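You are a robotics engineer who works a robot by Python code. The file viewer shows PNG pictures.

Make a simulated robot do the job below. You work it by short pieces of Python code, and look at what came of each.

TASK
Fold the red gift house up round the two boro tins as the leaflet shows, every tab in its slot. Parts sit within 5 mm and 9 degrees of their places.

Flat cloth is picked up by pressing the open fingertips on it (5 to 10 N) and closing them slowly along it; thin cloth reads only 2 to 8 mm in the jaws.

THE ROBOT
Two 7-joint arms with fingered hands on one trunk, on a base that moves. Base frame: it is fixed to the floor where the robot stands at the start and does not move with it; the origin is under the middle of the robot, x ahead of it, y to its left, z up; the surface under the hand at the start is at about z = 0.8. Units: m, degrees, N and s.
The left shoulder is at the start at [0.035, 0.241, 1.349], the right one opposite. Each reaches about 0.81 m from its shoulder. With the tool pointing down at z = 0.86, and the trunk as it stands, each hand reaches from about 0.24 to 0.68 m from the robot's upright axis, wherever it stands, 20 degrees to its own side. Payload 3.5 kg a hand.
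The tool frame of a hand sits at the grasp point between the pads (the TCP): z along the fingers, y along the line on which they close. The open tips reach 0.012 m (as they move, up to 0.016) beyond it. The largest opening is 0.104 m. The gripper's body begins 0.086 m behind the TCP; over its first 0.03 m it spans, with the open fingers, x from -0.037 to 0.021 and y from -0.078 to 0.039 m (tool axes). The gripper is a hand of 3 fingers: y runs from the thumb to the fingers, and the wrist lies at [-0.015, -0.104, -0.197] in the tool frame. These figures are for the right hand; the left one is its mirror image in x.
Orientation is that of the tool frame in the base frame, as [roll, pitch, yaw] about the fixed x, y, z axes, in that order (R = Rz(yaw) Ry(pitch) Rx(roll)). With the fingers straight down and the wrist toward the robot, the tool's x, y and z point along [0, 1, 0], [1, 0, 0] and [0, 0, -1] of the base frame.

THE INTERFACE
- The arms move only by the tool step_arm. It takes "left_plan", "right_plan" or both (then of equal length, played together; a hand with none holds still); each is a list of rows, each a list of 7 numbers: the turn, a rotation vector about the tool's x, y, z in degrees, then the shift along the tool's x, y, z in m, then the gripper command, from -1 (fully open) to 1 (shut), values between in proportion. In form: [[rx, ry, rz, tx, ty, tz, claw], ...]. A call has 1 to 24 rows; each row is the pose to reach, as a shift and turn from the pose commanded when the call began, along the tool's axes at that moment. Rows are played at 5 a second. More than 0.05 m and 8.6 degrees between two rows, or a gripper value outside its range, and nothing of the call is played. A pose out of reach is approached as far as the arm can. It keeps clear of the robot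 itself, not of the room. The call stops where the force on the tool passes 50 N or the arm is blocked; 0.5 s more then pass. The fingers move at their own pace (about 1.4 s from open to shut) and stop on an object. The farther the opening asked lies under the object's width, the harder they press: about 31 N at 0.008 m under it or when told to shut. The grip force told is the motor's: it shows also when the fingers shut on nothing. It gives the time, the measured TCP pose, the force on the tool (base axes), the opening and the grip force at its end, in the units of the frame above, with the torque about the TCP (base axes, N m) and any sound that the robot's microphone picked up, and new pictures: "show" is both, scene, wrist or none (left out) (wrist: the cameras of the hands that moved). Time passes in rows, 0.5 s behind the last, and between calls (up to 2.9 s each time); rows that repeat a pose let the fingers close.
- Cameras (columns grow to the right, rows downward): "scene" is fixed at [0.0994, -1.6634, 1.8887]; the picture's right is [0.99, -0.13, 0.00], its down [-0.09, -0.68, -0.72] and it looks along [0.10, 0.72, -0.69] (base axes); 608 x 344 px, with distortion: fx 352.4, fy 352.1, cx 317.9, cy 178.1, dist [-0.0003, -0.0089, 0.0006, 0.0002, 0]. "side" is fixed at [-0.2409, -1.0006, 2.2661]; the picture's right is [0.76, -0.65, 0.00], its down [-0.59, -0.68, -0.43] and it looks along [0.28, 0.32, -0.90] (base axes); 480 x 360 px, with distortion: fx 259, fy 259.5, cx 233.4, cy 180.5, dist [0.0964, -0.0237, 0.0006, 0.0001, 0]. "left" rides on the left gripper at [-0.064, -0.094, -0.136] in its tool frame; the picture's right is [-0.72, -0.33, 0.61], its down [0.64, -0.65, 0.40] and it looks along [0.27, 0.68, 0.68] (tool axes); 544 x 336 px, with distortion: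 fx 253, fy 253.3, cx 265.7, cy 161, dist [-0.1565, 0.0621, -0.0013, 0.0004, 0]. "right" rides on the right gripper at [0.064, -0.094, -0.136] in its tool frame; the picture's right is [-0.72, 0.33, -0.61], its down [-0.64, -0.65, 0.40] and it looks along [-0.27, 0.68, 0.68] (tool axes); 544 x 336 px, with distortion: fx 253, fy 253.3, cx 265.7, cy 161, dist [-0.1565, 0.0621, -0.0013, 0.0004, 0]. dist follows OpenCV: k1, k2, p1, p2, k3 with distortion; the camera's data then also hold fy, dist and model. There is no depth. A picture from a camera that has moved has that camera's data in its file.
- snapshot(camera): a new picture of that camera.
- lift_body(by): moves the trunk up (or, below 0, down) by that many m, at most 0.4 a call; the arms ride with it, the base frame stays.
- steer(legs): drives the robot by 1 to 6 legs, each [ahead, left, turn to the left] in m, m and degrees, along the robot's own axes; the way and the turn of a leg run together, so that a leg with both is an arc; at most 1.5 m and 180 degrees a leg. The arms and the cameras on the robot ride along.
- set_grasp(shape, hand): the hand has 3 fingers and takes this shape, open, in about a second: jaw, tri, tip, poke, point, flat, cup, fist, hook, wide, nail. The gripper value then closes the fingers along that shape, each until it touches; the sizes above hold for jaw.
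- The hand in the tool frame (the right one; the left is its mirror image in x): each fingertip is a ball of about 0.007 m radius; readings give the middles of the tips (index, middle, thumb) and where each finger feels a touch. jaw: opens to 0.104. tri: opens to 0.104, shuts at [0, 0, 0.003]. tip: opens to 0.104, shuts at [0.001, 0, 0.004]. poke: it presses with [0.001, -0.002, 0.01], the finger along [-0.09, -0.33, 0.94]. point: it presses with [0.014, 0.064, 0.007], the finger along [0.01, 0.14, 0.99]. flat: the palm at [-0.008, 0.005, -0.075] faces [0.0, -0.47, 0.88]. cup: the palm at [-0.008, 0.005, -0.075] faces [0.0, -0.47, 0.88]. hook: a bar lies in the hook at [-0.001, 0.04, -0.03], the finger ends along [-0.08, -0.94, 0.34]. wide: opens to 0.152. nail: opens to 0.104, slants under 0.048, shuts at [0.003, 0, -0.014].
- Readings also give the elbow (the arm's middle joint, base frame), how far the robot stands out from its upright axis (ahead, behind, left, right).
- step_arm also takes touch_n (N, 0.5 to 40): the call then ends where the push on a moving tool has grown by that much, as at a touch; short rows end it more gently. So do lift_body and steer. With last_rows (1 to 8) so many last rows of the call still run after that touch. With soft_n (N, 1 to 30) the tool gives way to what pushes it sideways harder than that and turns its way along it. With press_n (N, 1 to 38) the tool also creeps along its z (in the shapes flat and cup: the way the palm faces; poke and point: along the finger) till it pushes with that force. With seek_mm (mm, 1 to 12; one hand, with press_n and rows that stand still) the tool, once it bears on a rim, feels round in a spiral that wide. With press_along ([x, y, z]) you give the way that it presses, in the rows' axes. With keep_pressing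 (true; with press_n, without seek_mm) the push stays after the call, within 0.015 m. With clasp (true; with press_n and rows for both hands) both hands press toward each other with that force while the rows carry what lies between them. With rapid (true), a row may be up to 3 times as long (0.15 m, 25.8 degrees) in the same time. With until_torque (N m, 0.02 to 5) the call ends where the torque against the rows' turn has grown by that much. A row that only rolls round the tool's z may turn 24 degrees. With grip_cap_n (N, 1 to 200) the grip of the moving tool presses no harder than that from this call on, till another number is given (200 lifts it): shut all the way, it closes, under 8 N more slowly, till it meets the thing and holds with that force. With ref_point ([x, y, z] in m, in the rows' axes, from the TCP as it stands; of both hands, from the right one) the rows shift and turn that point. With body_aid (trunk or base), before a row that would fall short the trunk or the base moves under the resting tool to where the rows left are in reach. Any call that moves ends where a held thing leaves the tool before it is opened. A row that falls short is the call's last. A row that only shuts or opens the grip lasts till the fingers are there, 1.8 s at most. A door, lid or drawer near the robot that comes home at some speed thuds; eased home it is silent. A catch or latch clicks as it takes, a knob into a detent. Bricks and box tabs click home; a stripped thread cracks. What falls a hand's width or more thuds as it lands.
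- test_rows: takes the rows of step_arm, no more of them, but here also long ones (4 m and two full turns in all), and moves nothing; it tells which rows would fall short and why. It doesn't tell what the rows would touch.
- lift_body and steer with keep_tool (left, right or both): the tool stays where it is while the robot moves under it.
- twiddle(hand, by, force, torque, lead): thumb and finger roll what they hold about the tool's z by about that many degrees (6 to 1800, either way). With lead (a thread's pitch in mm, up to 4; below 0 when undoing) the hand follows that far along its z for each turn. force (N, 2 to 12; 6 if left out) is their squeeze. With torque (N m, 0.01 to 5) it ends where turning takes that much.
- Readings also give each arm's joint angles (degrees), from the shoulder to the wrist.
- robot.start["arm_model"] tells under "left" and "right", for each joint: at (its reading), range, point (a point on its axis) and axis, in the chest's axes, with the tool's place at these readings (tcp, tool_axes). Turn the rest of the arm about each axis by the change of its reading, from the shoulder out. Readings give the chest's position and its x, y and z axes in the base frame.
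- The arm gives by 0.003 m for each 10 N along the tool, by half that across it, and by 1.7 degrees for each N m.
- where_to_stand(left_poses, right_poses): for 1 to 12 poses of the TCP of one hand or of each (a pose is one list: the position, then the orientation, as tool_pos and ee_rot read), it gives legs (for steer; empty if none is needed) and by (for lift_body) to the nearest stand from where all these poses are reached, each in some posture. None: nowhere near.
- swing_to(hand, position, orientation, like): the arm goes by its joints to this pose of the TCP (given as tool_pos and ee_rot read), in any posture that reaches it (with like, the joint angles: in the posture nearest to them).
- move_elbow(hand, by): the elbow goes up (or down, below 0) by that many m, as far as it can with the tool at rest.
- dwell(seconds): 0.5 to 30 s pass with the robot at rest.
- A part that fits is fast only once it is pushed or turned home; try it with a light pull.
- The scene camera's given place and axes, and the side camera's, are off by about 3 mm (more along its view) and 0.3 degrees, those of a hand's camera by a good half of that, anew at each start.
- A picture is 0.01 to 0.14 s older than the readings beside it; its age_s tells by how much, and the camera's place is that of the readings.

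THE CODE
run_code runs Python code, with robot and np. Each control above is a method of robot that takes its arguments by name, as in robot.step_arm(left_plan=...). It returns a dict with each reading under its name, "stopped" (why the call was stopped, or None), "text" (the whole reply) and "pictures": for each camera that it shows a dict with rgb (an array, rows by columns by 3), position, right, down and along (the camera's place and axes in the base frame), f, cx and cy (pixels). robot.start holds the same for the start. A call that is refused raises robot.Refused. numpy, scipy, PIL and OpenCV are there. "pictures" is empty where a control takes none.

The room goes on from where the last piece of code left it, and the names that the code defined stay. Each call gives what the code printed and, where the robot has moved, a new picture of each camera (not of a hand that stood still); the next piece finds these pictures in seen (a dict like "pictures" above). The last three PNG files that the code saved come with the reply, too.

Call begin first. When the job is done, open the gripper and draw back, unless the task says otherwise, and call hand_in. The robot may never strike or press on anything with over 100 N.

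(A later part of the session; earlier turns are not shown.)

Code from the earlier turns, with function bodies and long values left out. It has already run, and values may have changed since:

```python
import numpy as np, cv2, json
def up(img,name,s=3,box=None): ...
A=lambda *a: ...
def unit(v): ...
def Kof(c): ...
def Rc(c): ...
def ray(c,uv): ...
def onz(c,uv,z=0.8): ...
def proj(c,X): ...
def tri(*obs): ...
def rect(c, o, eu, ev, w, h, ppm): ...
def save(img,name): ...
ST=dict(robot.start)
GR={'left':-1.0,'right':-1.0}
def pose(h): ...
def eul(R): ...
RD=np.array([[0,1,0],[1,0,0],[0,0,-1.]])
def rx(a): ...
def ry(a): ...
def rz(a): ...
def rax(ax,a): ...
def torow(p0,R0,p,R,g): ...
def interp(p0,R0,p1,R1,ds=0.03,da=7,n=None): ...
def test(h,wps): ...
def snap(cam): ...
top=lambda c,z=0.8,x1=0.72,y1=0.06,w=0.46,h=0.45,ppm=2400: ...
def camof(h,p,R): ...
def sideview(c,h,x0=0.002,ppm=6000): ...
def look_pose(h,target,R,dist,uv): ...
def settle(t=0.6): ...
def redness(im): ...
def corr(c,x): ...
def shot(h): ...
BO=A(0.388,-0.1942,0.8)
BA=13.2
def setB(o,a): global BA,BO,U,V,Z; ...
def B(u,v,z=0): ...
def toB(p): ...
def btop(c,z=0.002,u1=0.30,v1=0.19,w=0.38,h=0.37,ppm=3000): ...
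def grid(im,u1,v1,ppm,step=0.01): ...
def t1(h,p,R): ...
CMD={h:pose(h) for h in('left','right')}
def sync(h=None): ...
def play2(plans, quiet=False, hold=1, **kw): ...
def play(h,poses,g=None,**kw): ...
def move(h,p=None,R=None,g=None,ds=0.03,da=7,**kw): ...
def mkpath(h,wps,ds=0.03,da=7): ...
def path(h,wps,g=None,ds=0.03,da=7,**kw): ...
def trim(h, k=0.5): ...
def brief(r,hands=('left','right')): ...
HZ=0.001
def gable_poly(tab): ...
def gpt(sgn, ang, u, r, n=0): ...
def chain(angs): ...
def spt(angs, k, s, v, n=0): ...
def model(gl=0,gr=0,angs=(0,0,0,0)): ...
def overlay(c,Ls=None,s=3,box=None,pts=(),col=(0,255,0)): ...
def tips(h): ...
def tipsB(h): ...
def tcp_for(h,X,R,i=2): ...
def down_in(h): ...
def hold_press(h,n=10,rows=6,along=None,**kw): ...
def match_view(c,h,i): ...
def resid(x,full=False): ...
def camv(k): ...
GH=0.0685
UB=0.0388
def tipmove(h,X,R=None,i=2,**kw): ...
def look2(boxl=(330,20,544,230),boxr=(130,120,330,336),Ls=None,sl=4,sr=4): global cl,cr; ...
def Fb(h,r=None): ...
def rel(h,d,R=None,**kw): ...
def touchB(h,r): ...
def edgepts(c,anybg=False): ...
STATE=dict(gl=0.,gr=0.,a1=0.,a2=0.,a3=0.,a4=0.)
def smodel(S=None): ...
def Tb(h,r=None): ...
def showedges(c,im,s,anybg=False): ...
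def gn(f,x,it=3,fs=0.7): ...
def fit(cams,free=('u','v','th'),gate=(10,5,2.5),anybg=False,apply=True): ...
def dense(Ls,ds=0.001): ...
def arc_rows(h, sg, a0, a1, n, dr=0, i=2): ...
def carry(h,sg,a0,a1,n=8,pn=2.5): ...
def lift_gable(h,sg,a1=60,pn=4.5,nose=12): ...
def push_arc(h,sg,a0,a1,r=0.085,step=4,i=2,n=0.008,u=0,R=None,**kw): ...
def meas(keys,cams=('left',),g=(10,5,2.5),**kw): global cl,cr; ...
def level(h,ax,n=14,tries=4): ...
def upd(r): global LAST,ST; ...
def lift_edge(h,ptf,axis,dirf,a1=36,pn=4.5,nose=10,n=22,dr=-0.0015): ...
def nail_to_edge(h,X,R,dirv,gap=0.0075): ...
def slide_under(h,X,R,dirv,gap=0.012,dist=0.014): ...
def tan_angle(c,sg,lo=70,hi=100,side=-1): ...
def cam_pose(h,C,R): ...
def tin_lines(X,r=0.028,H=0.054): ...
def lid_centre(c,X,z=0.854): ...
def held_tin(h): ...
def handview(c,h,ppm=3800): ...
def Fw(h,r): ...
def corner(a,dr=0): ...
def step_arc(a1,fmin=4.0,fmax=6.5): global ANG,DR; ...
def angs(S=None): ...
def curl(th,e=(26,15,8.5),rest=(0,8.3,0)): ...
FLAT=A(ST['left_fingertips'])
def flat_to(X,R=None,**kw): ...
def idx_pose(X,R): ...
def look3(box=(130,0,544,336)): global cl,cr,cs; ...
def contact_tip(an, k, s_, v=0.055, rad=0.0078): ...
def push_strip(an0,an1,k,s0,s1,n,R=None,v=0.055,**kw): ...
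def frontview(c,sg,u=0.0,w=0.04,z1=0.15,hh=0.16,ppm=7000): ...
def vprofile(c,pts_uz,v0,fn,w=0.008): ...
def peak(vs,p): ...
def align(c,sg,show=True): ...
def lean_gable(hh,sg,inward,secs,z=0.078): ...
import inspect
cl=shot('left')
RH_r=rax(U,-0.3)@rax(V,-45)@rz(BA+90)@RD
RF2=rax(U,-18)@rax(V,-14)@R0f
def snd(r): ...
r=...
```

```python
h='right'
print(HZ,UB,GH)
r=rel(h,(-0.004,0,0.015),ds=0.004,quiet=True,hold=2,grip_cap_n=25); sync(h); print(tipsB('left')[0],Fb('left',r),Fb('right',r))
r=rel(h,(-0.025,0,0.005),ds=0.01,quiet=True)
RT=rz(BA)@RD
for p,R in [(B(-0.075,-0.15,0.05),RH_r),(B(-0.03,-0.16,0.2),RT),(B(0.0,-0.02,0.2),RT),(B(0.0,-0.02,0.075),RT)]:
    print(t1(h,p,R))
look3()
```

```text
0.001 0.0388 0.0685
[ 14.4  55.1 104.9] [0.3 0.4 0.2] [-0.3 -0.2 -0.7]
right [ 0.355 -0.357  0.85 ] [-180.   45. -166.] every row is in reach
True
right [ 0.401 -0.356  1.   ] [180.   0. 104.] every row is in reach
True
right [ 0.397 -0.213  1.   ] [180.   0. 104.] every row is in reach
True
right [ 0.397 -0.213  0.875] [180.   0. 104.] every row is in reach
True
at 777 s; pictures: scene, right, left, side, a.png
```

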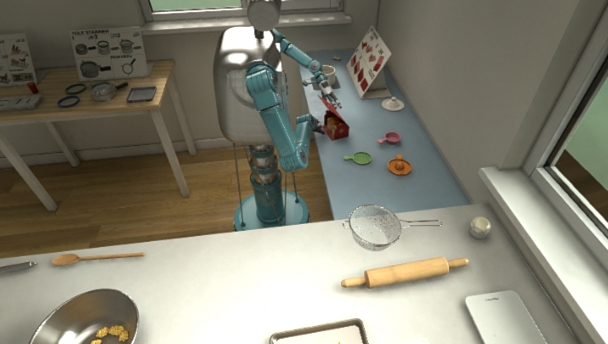

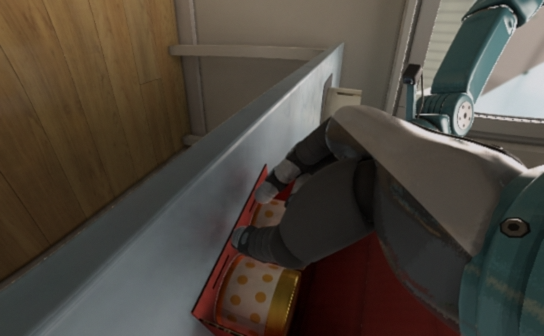

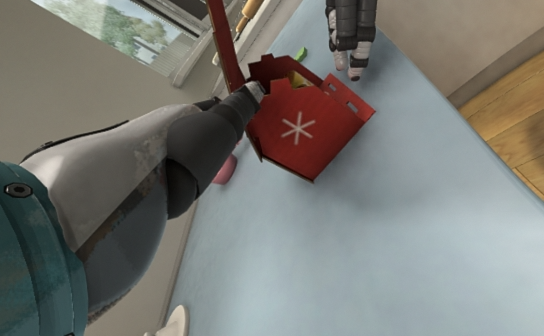

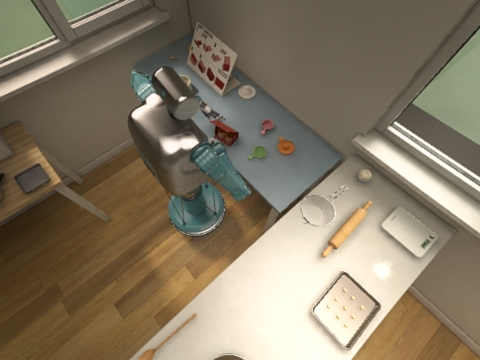

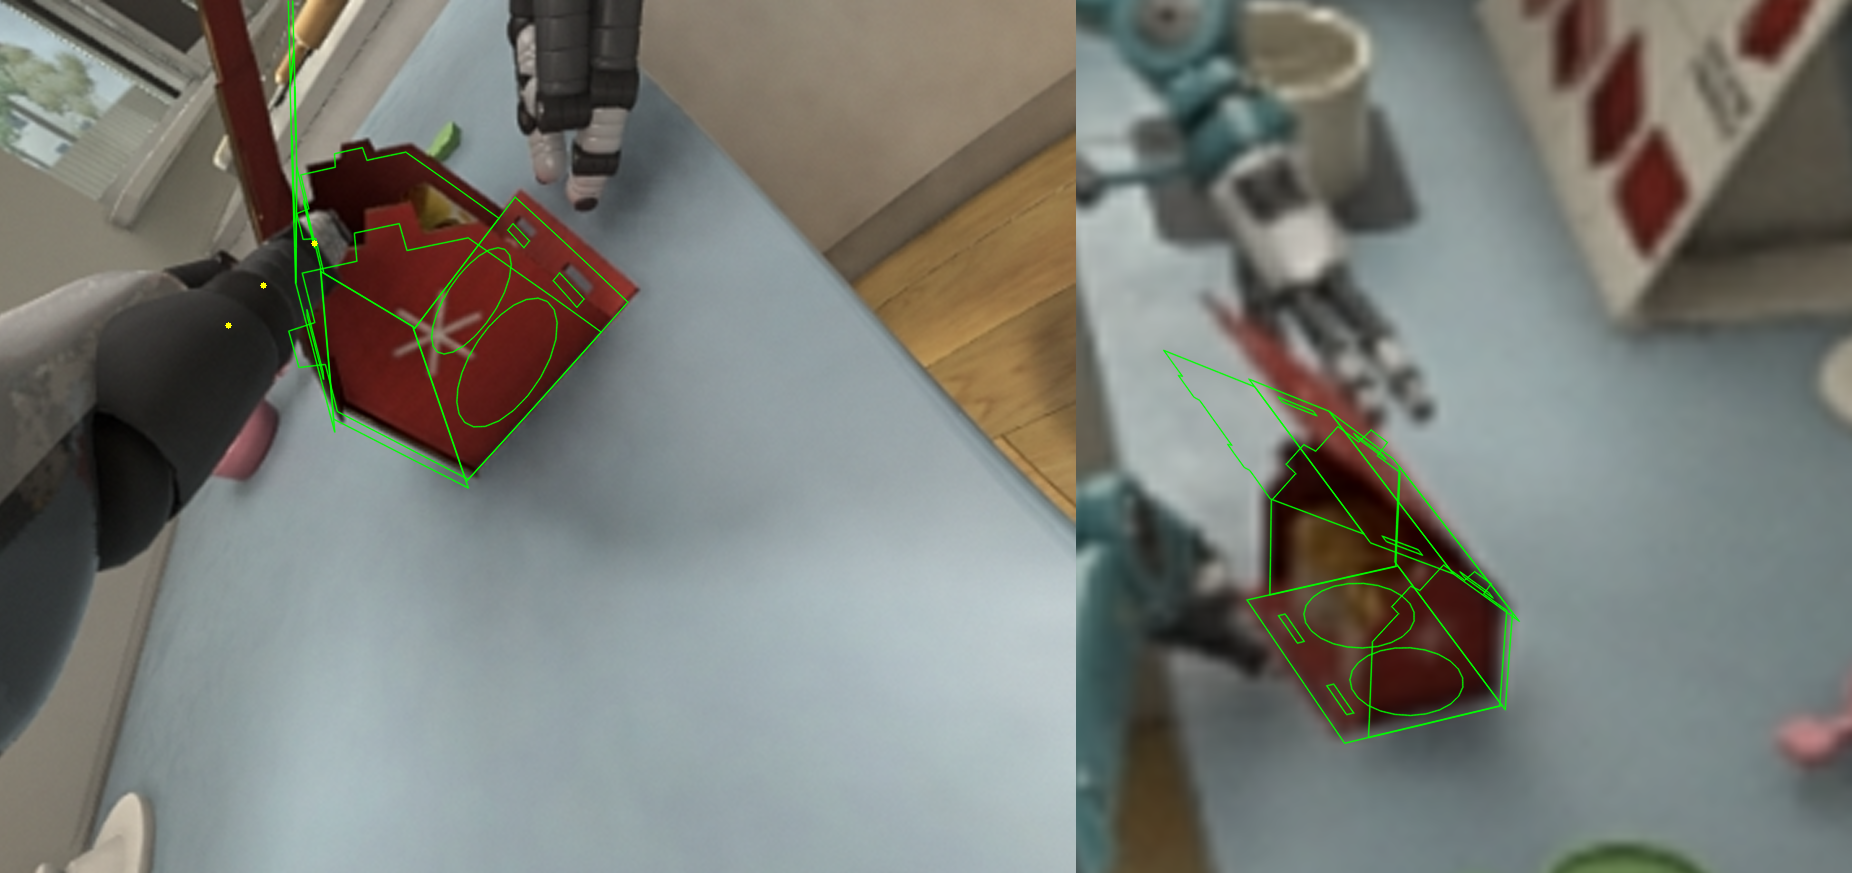

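```python
setB(BO-0.006*U,BA) if False else None
```

```text
at 777 s; pictures: none, as the robot has not moved
```

```python
setB(BO-0.006*U,BA); STATE.update(a1=88.,a2=32.,a3=12.)
fit([cl],('u','v','th','a1','a2'),gate=(6,3,2))
a=overlay(cl,smodel(),4,(170,0,400,220)); b=overlay(cl,None,4,(170,0,400,220)); save(np.hstack([a,b]),'a.png'); print(tipsB('left'))
```

```text
fit {'u': 0.29, 'v': 0.38, 'th': 0.29, 'a1': 0.32, 'a2': 0.0} n [151] / [151] rms 0.28 BO [ 0.3867 -0.1945  0.8   ] BA 13.85 {'gl': 90.0, 'gr': 90.0, 'a1': 88.3, 'a2': 32.0, 'a3': 12.0, 'a4': 0.0}
[[ 21.   54.1 105.6]
 [ 44.1  45.5 107.5]
 [-11.8  97.3 107. ]]
at 777 s; pictures: a.png
```

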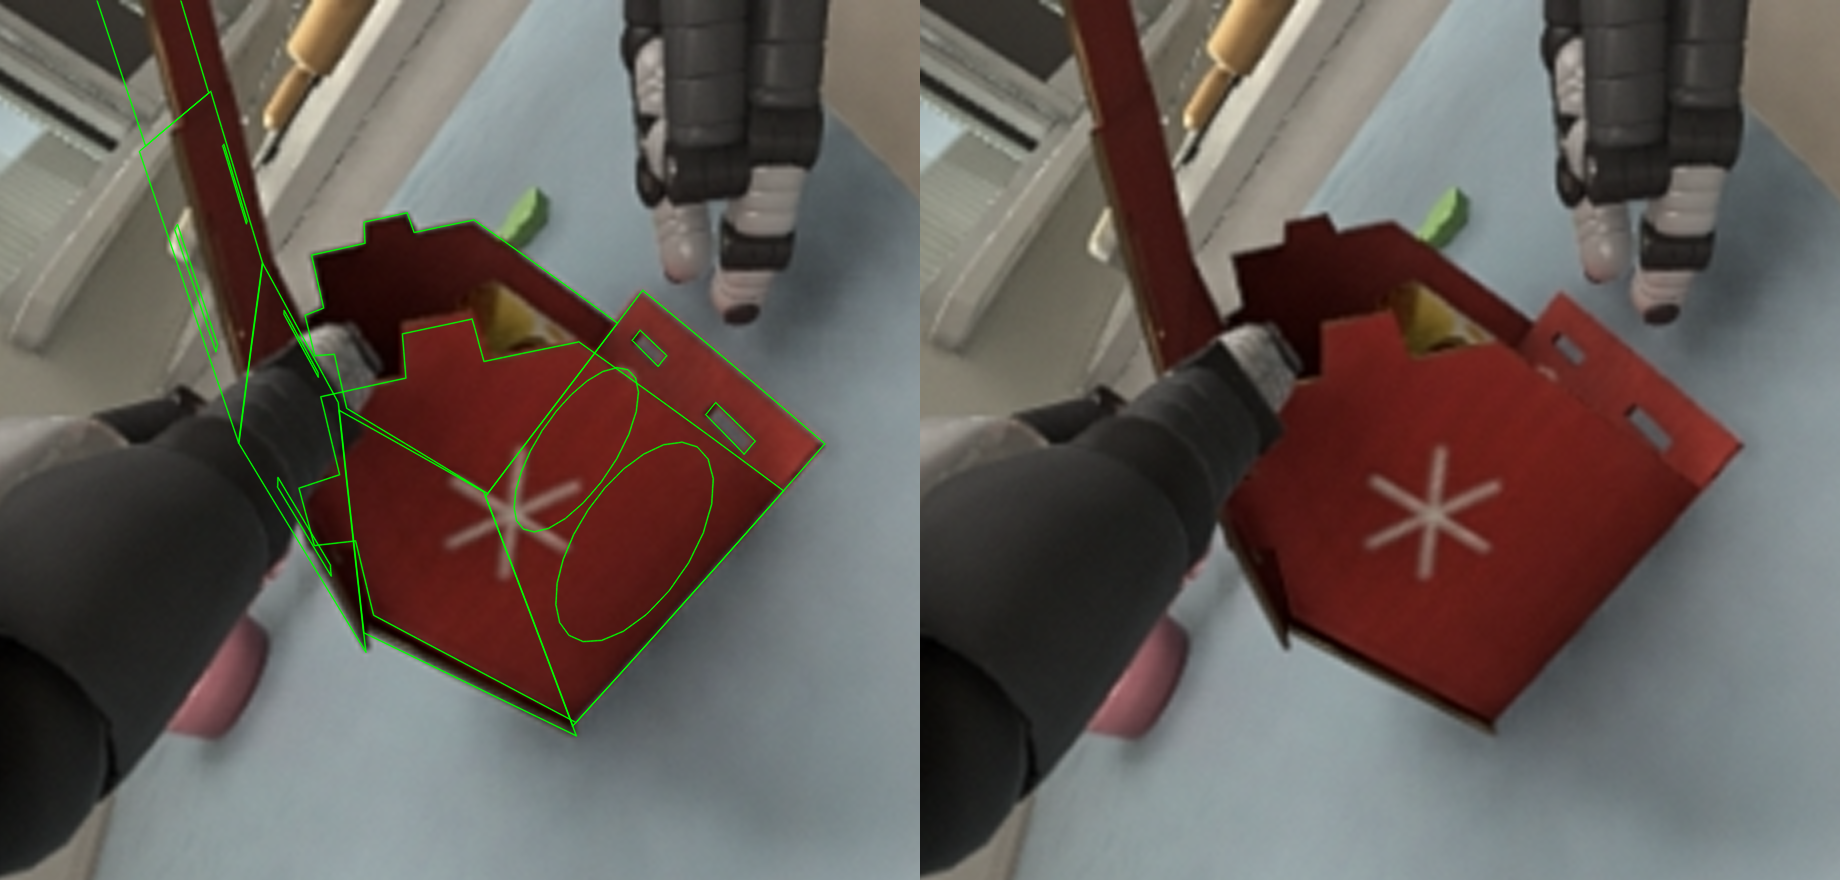

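```python
h='right'
RT=rz(BA)@RD
r=path(h,[(B(-0.085,-0.02,0.035),RH_r),(B(-0.085,-0.15,0.05),RH_r),(B(-0.06,-0.19,0.13),rz(BA+45)@RD),(B(-0.01,-0.17,0.2),RT)],ds=0.025,hold=2)
upd(robot.set_grasp(shape='jaw',hand='right')); GR[h]=-1; sync(h)
r=move(h,B(0.01,-0.02,0.19),RT,g=-0.17,ds=0.025,hold=4)
print(tipsB(h), r['right_fingertips'], tipsB('left'))
STATE.update(a2=34.5)
cl=shot('left'); cr=shot('right')
save(np.hstack([overlay(cl,smodel(),3,(130,0,400,280)),overlay(cr,smodel(),2.5,(60,0,500,336))]),'a.png')
```

```text
right t 783.2 B [  -7.  -169.   199.8] rot [179.9, -0.1, 103.9] F(uvz) [-0.5  0.2 -0.3] w 0.0228 gf 0.1
   extra {'left_mean force': [0.34, -0.03, 0.31], 'right_mean force': [0.21, -0.24, -0.24]}
right t 786.7 B [  8.9 -20.7 187.8] rot [-179.9, 0.1, 103.9] F(uvz) [ 0.2  0.  -0.8] w 0.0622 gf 0.1
   extra {'left_mean force': [0.1, -0.29, 0.4], 'left_touch': [[-0.0168, 0.0951, -0.023], None, None], 'right_mean force': [-0.1, -0.1, -0.32]}
[[ 45.8 -14.5 183.6]
 [ 47.  -32.2 184.1]
 [-29.1 -20.9 185.2]] [[0.0062, 0.0369, 0.0041], [-0.0115, 0.0381, 0.0037], [-0.0002, -0.038, 0.0027]] [[ 20.2  55.1 105.8]
 [ 44.   45.4 107.7]
 [-11.9  97.3 107. ]]
at 787 s; pictures: scene, right, left, side, a.png
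```

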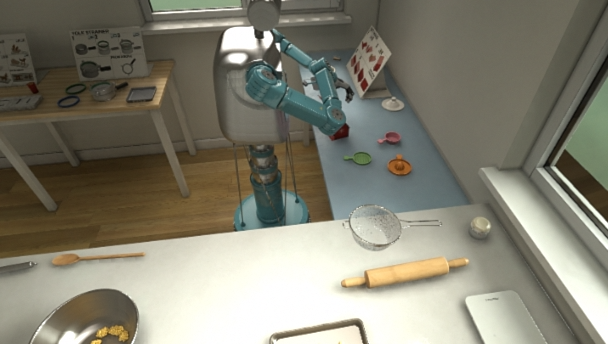

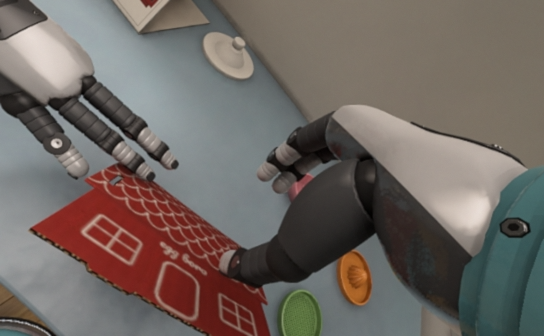

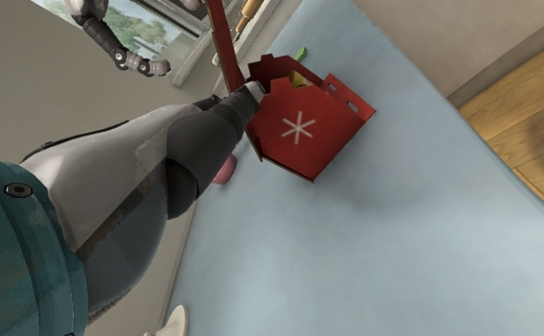

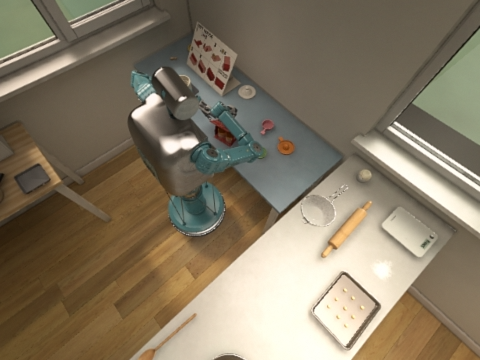

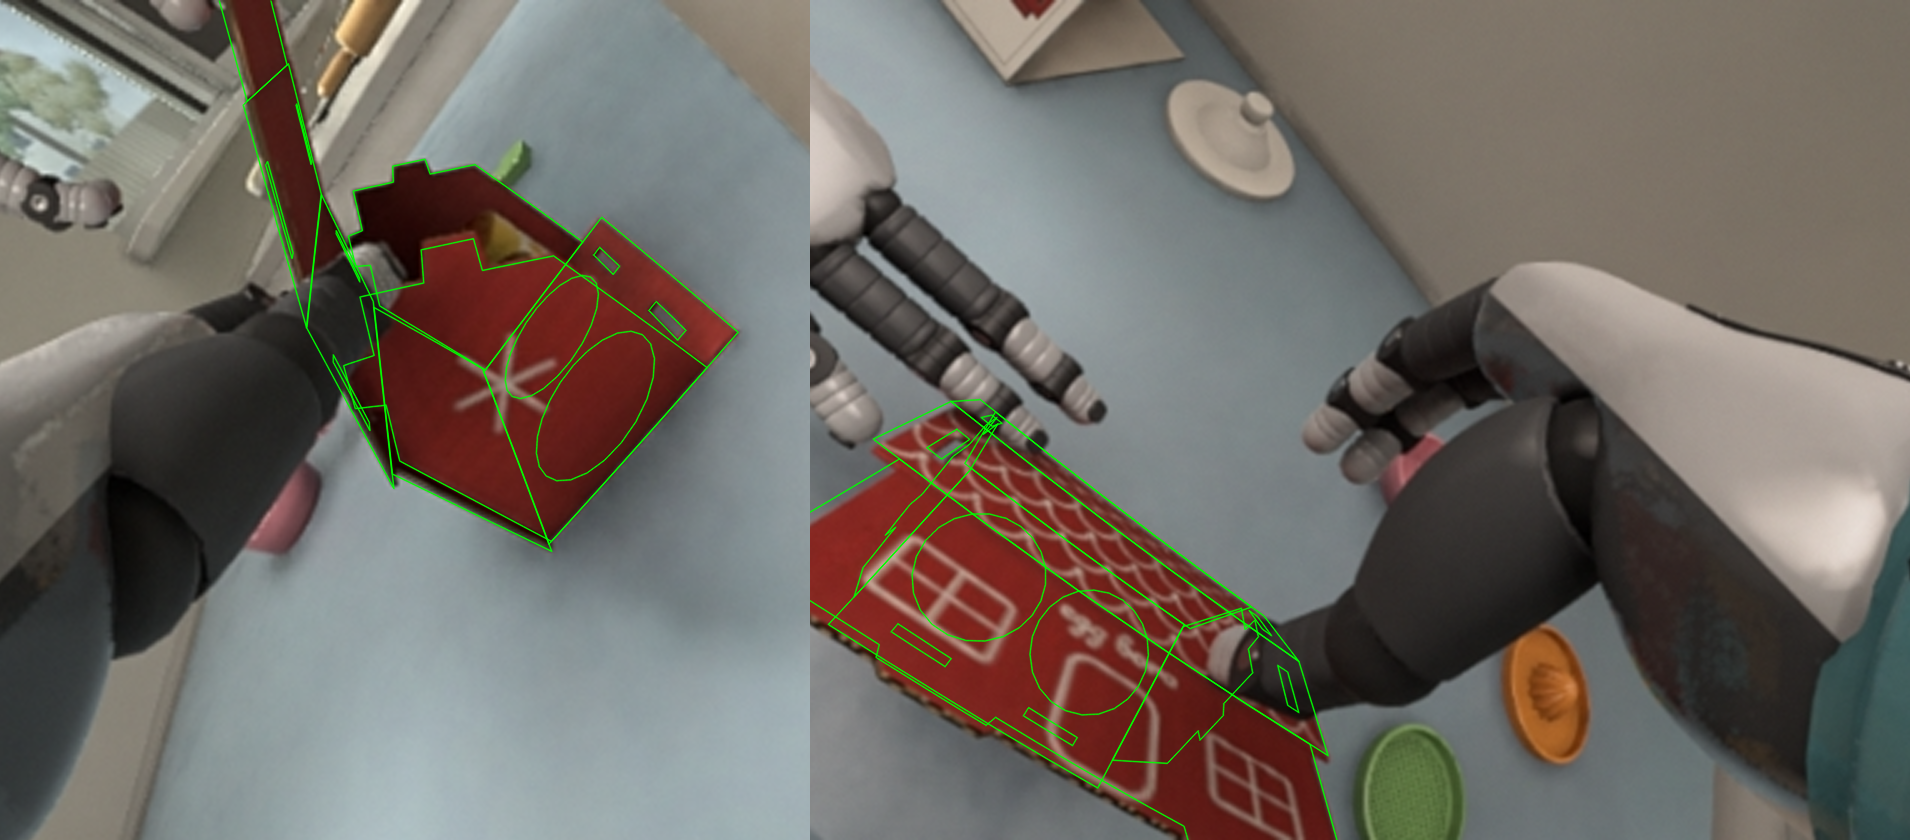

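```python
def thumb_pose(an,s_,v=-0.015,R=None,n=0.0082):
    R=RT if R is None else R
    X=spt(an,2,s_,v,n); return (X-R@A(LAST['right_fingertips'])[2],R) if 'right_fingertips' in LAST else None
print(type(LAST), list(LAST.keys())[:40] if hasattr(LAST,'keys') else '')
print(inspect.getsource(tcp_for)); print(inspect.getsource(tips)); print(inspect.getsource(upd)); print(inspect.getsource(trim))
```

```text
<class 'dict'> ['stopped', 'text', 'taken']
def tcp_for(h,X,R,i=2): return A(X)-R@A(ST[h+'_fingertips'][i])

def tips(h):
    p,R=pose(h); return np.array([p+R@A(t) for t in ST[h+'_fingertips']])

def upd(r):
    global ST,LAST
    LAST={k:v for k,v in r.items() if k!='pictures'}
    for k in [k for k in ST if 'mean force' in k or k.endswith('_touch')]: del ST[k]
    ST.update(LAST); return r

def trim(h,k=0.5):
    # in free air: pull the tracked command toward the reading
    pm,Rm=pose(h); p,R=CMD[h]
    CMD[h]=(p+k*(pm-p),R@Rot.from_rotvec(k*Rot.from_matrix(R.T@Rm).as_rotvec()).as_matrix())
at 787 s; pictures: none, as the robot has not moved
```

```python
TH=A(ST['right_fingertips'][2])
def thumb_pose(an,s_,v=-0.015,R=None,n=0.0082):
    R=RT if R is None else R
    return (spt(an,2,s_,v,n)-R@TH,R)
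def rep(r):
    print(r['stopped'],'\n R thumb',tipsB('right')[2],'F',Fb('right',r),touchB('right',r),'\n L idx',tipsB('left')[0],'F',Fb('left',r),touchB('left',r)); snd(r)
def thumb_arc(an0,an1,s0,s1,n,left=None,**kw):
    ts=np.linspace(0,1,n+1)[1:]
    pl={'right':[thumb_pose(A(an0)+(A(an1)-A(an0))*t,s0+(s1-s0)*t) for t in ts]}
    if left is not None:
        p0,R0=CMD['left']; pl['left']=[(p0+(A(left)-p0)*t,R0) for t in ts]
    r=play2(pl,quiet=True,hold=3,**kw); rep(r); return r
def view2(an=None,bl=(130,0,400,280),br=(0,0,440,336)):
    global cl,cr
    if an is not None: STATE.update(dict(zip(('a1','a2','a3','a4'),map(float,an))))
    cl=shot('left'); cr=shot('right')
    a=overlay(cl,smodel(),3,bl); b=overlay(cr,smodel(),2.5,br); H=max(a.shape[0],b.shape[0])
    save(np.hstack([np.pad(x,((0,H-x.shape[0]),(0,0),(0,0))) for x in(a,b)]),'a.png')
an0=[88.5,36,12,0]
print(toB(spt(an0,2,0.048,-0.015,0.0082)))
r=move('right',*thumb_pose(an0,0.048,n=0.014),ds=0.012,quiet=True,hold=2); rep(r)
r=thumb_arc(an0,[90,44,22,0],0.048,0.047,8)
view2([90,42,24,0])
```

```text
[-0.0199 -0.015   0.1473]
None 
 R thumb [-17.9 -17.9 150.5] F [0.1 0.2 0.3] [] 
 L idx [ 20.2  54.8 106.2] F [0.1 0.  0.1] []
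None 
 R thumb [-42.6 -14.6 128.3] F [ 0.8 -0.1  1.1] [None, None, [-46.7, -11.7, 119.8]] 
 L idx [ 20.1  55.4 105.4] F [-0.1 -0.2 -0.1] []
at 791 s; pictures: scene, right, side, a.png
```

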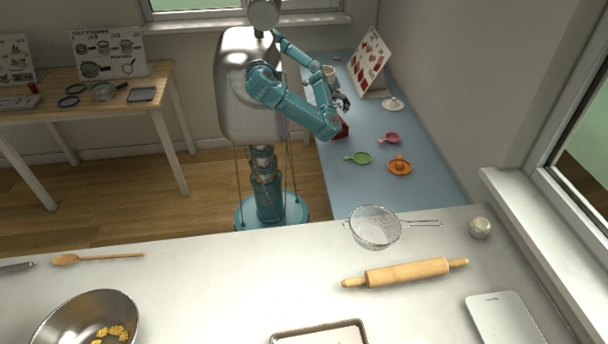

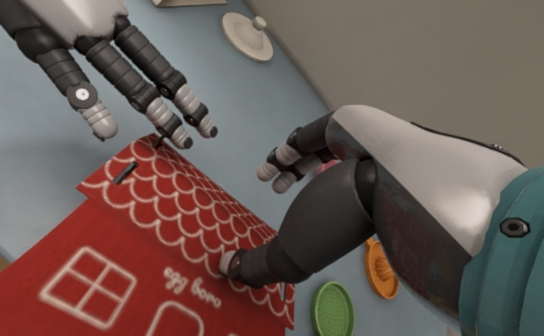

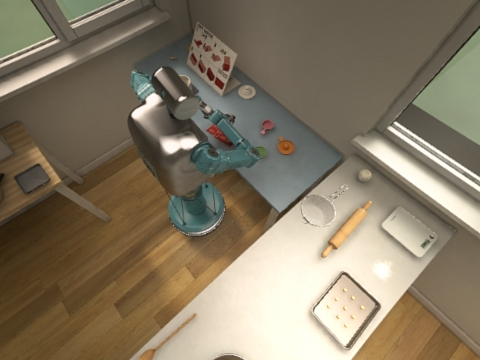

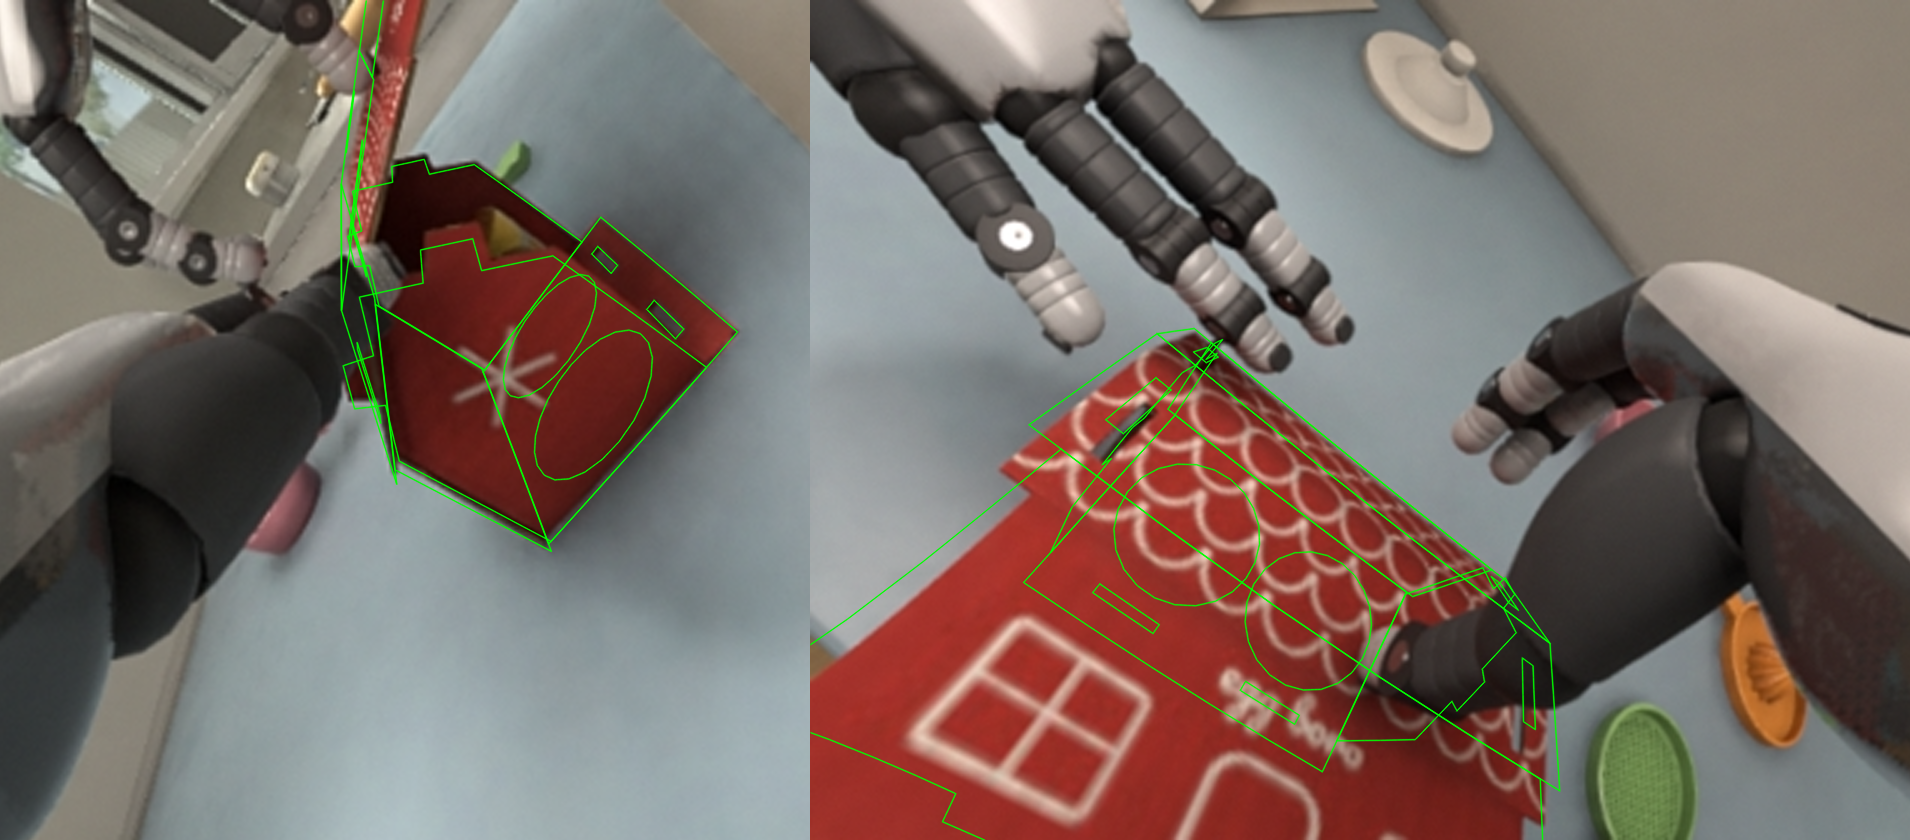

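```python
r=thumb_arc([90,44,22,0],[90,45,48,0],0.047,0.044,8,touch_n=6)
view2([90,45,48,0])
```

```text
None 
 R thumb [-47.1 -16.1 105.9] F [ 0.5 -0.2  1.9] [None, None, [-52.4, -11.2, 98.3]] 
 L idx [ 20.   55.4 105.4] F [-0.1  0.2 -0. ] []
at 793 s; pictures: scene, right, side, a.png
```

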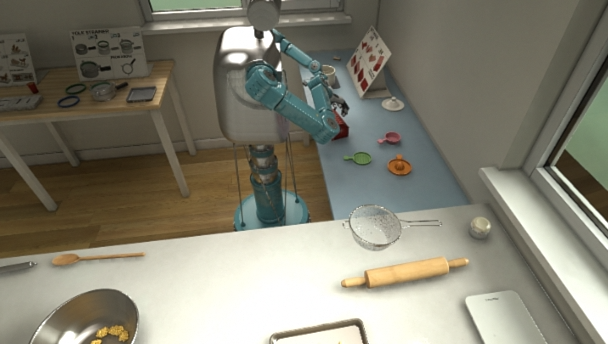

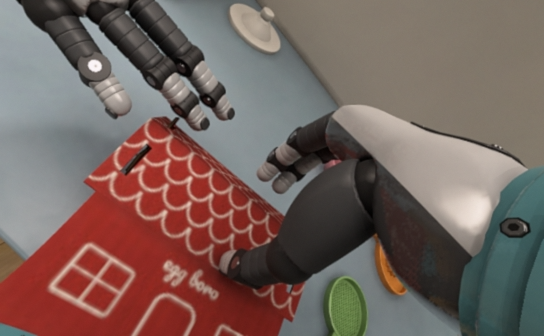

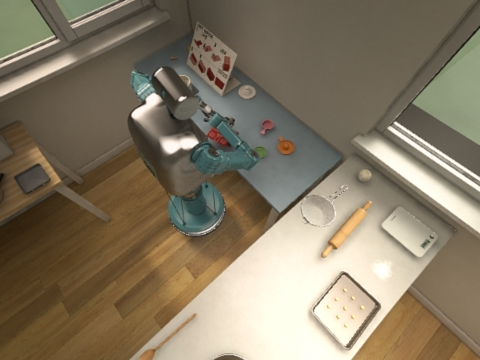

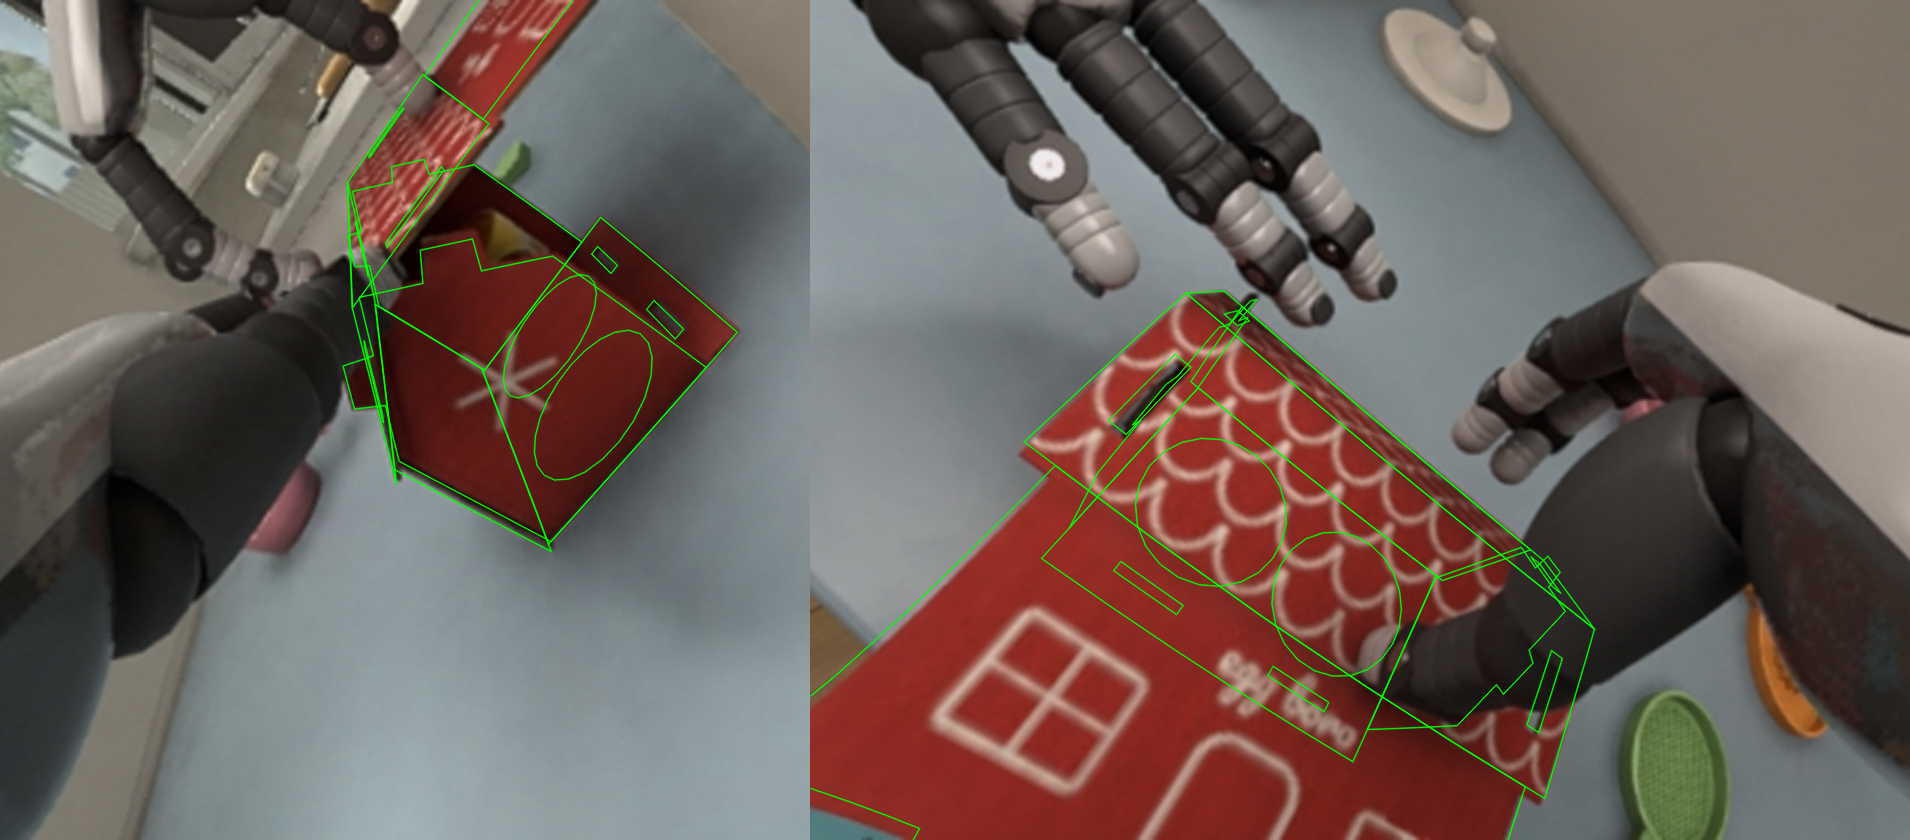

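```python
pL=CMD['left'][0]+U*(-0.0088)+Z*(-0.0058)
r=thumb_arc([90,45,48,0],[90,45,62,0],0.044,0.042,6,left=pL,touch_n=5)
r=thumb_arc([90,45,62,0],[90,45,74,0],0.042,0.041,6,touch_n=4)
view2([90,45,75,0])
```

```text
None 
 R thumb [-44.7 -15.4  96.6] F [-0.2  0.5  1.9] [None, None, [-46.0, -14.4, 89.4]] 
 L idx [ 12.3  55.1 100.7] F [ 0.   0.2 -0.2] []
stopped in row 5 (right hand): the force on the tool changed by as much as was asked; the commanded pose now lies on the row's line, as far along as the tool got 
 R thumb [-45.1 -15.7  92.5] F [-0.2  0.1  1.8] [None, None, [-43.4, -16.2, 86.3]] 
 L idx [ 12.3  55.  100.7] F [ 0.1  0.2 -0.4] []
at 798 s; pictures: scene, right, left, side, a.png
```

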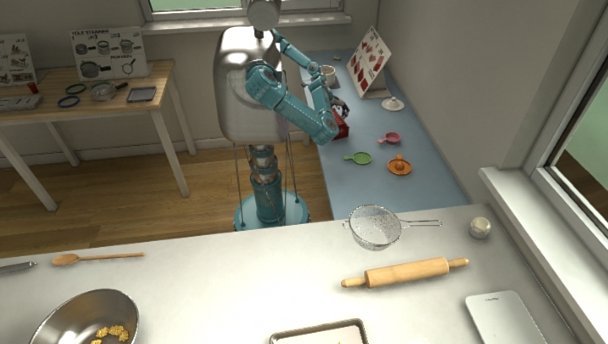

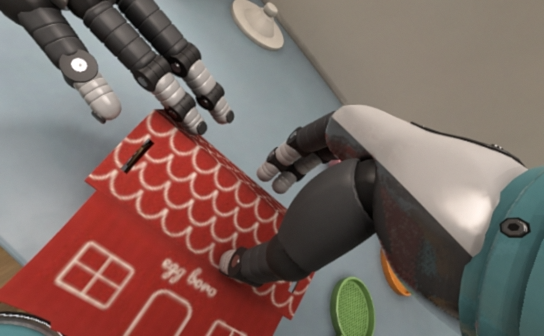

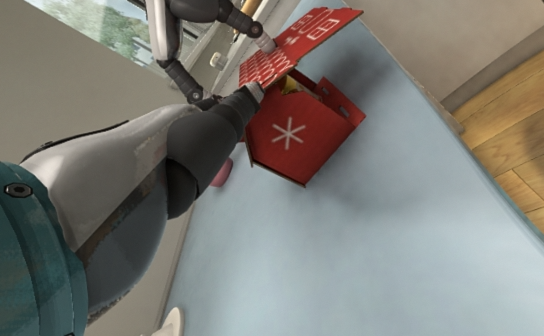

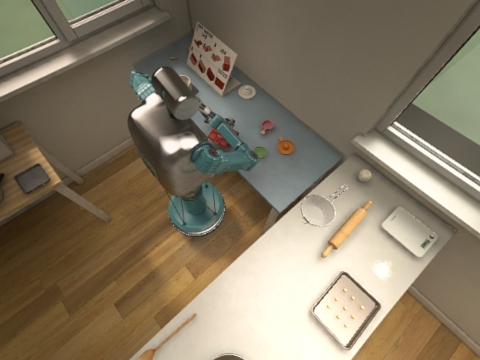

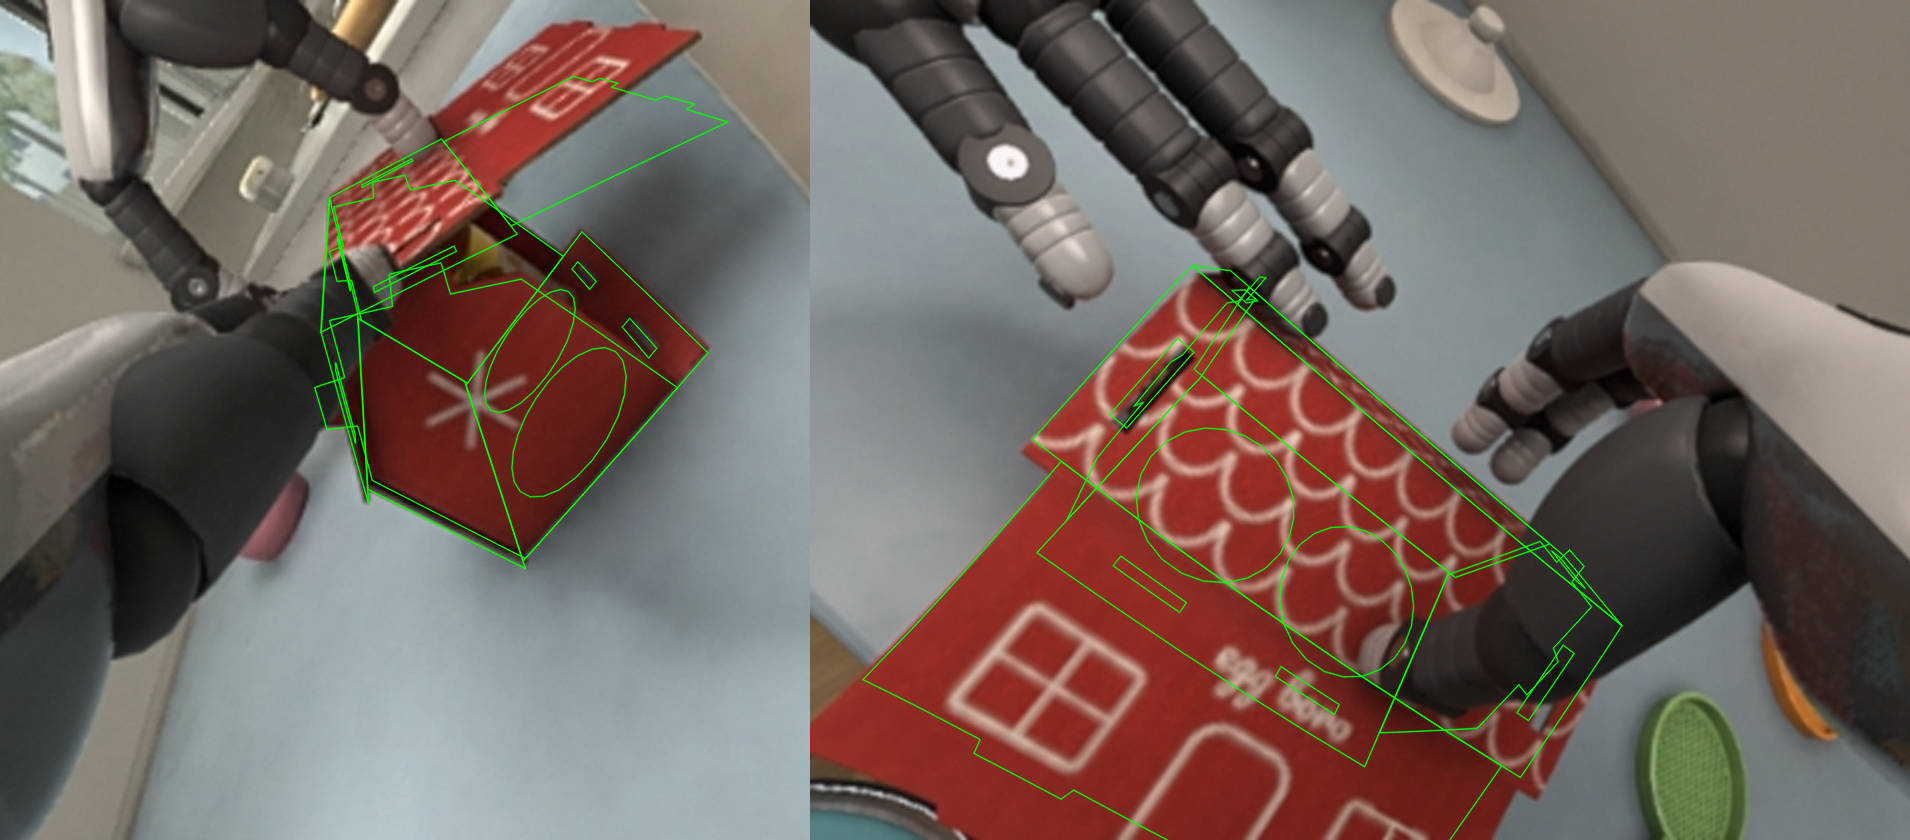

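```python
STATE.update(a3=64.)
S=fit([cl,cr],('a3',),gate=(5,3),apply=False)
a=overlay(cr,None,9,(100,110,200,200)); b=overlay(cl,None,7,(230,50,345,165)); H=max(a.shape[0],b.shape[0])
save(np.hstack([np.pad(x,((0,H-x.shape[0]),(0,0),(0,0))) for x in(a,b)]),'a.png')
print(toB(cr['position']),toB(cl['position']),tipsB('left'))
```

```text
fit {'a3': -0.61} n [163, 101] / [164, 107] rms 1.06 BO [ 0.3867 -0.1945  0.8   ] BA 13.85 {'gl': 90.0, 'gr': 90.0, 'a1': 90.0, 'a2': 45.0, 'a3': 63.4, 'a4': 0.0}
[-0.1013  0.0495  0.2324] [-0.0649  0.2647  0.1354] [[ 12.3  55.  100.7]
 [ 36.2  45.  102.7]
 [-19.8  96.8 102.1]]
at 798 s; pictures: a.png
```

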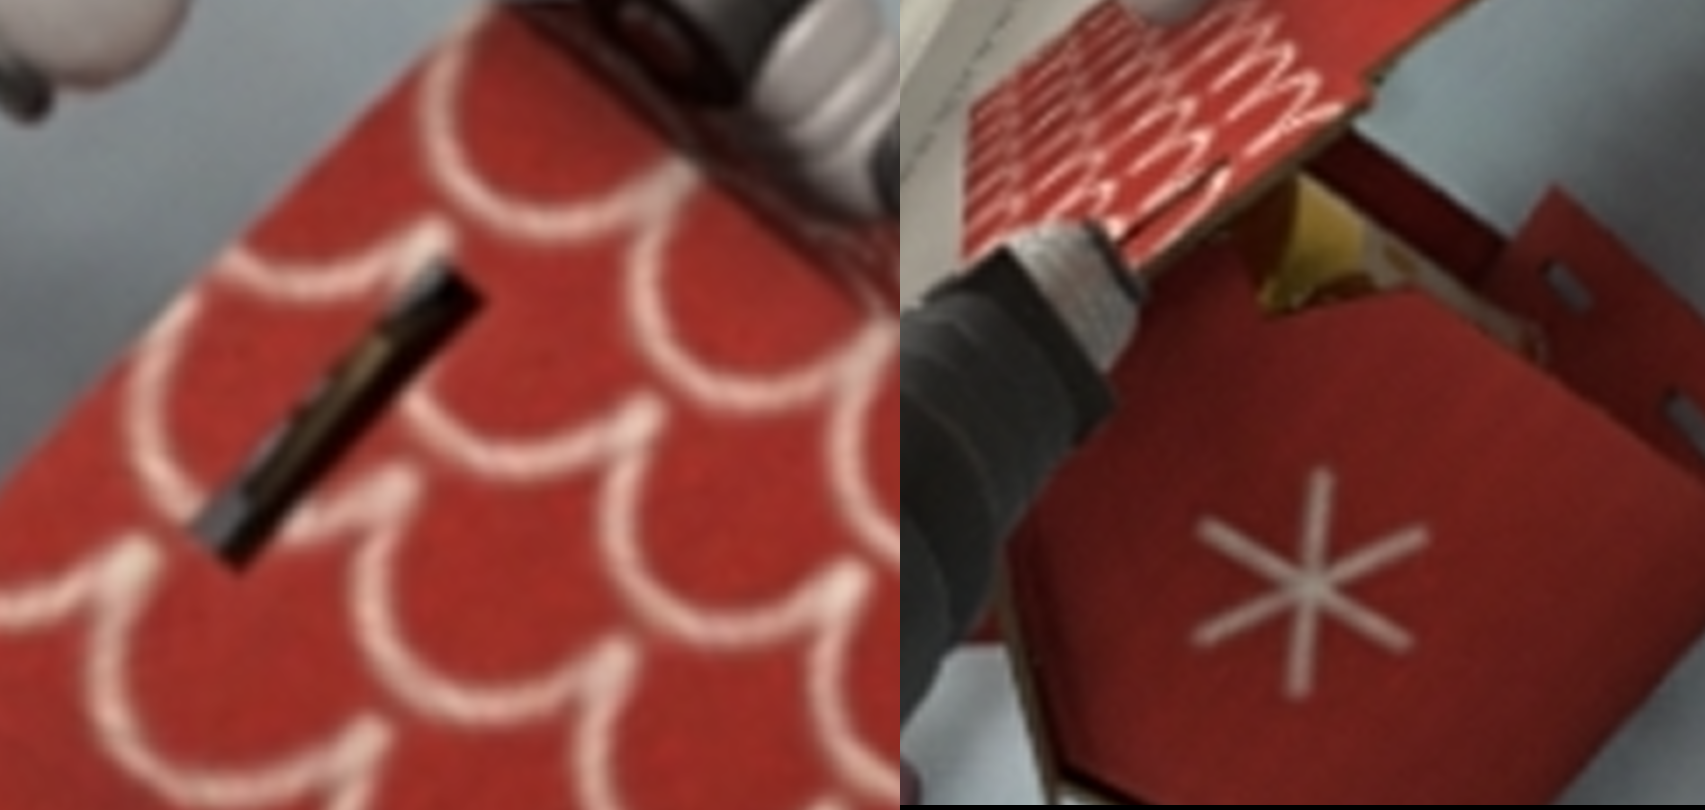

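```python
h='left'
STATE.update(a3=63.5)
def mid_pose(X,R): return (A(X)-R@FLAT[1],R)
RL=CMD[h][1]
r=path(h,[(CMD[h][0]+0.004*U+0.004*Z,RL),(CMD[h][0]+0.004*U+0.004*Z+0.055*V,RL),mid_pose(B(0.002,0.10,0.072),RL),mid_pose(B(0.002,0.081,0.072),RL)],ds=0.012,hold=3,quiet=True)
rep(r); print(tipsB(h))
def slotview(c,sc=9):
    q=proj(c,spt(angs(),2,0.027,0.0675))[0]; x,y=int(q[0]),int(q[1])
    return overlay(c,None,sc,(x-25,y-25,x+25,y+25))
ims=[slotview(shot('right'))]
for i in range(3):
    r=rel(h,(0,-0.0013,0),ds=0.001,quiet=True,hold=2); print(tipsB(h)[1],Fb(h,r),touchB(h,r),Fb('right',r)); ims.append(slotview(shot('right')))
save(np.hstack(ims),'a.png')
```

```text
None 
 R thumb [-46.  -15.8  93.6] F [-0.  -0.1  1.1] [None, None, [-44.2, -16.5, 86.7]] 
 L idx [-21.6  91.6  70. ] F [ 0.1 -0.2 -0.1] []
[[-21.6  91.6  70. ]
 [  2.3  81.6  72. ]
 [-53.6 133.4  71.4]]
[ 2.2 78.4 71.8] [ 0.2 -0.1  0.1] [] [-0.4  0.5  1.4]
[ 2.3 78.1 70.4] [-0.3  0.   0.3] [] [-0.5  0.6  1.3]
[ 2.2 75.1 72.2] [-0.   0.4  0.2] [None, [-2.4, 66.8, 73.6], None] [-0.2 -0.4  1. ]
at 804 s; pictures: scene, right, left, side, a.png
```

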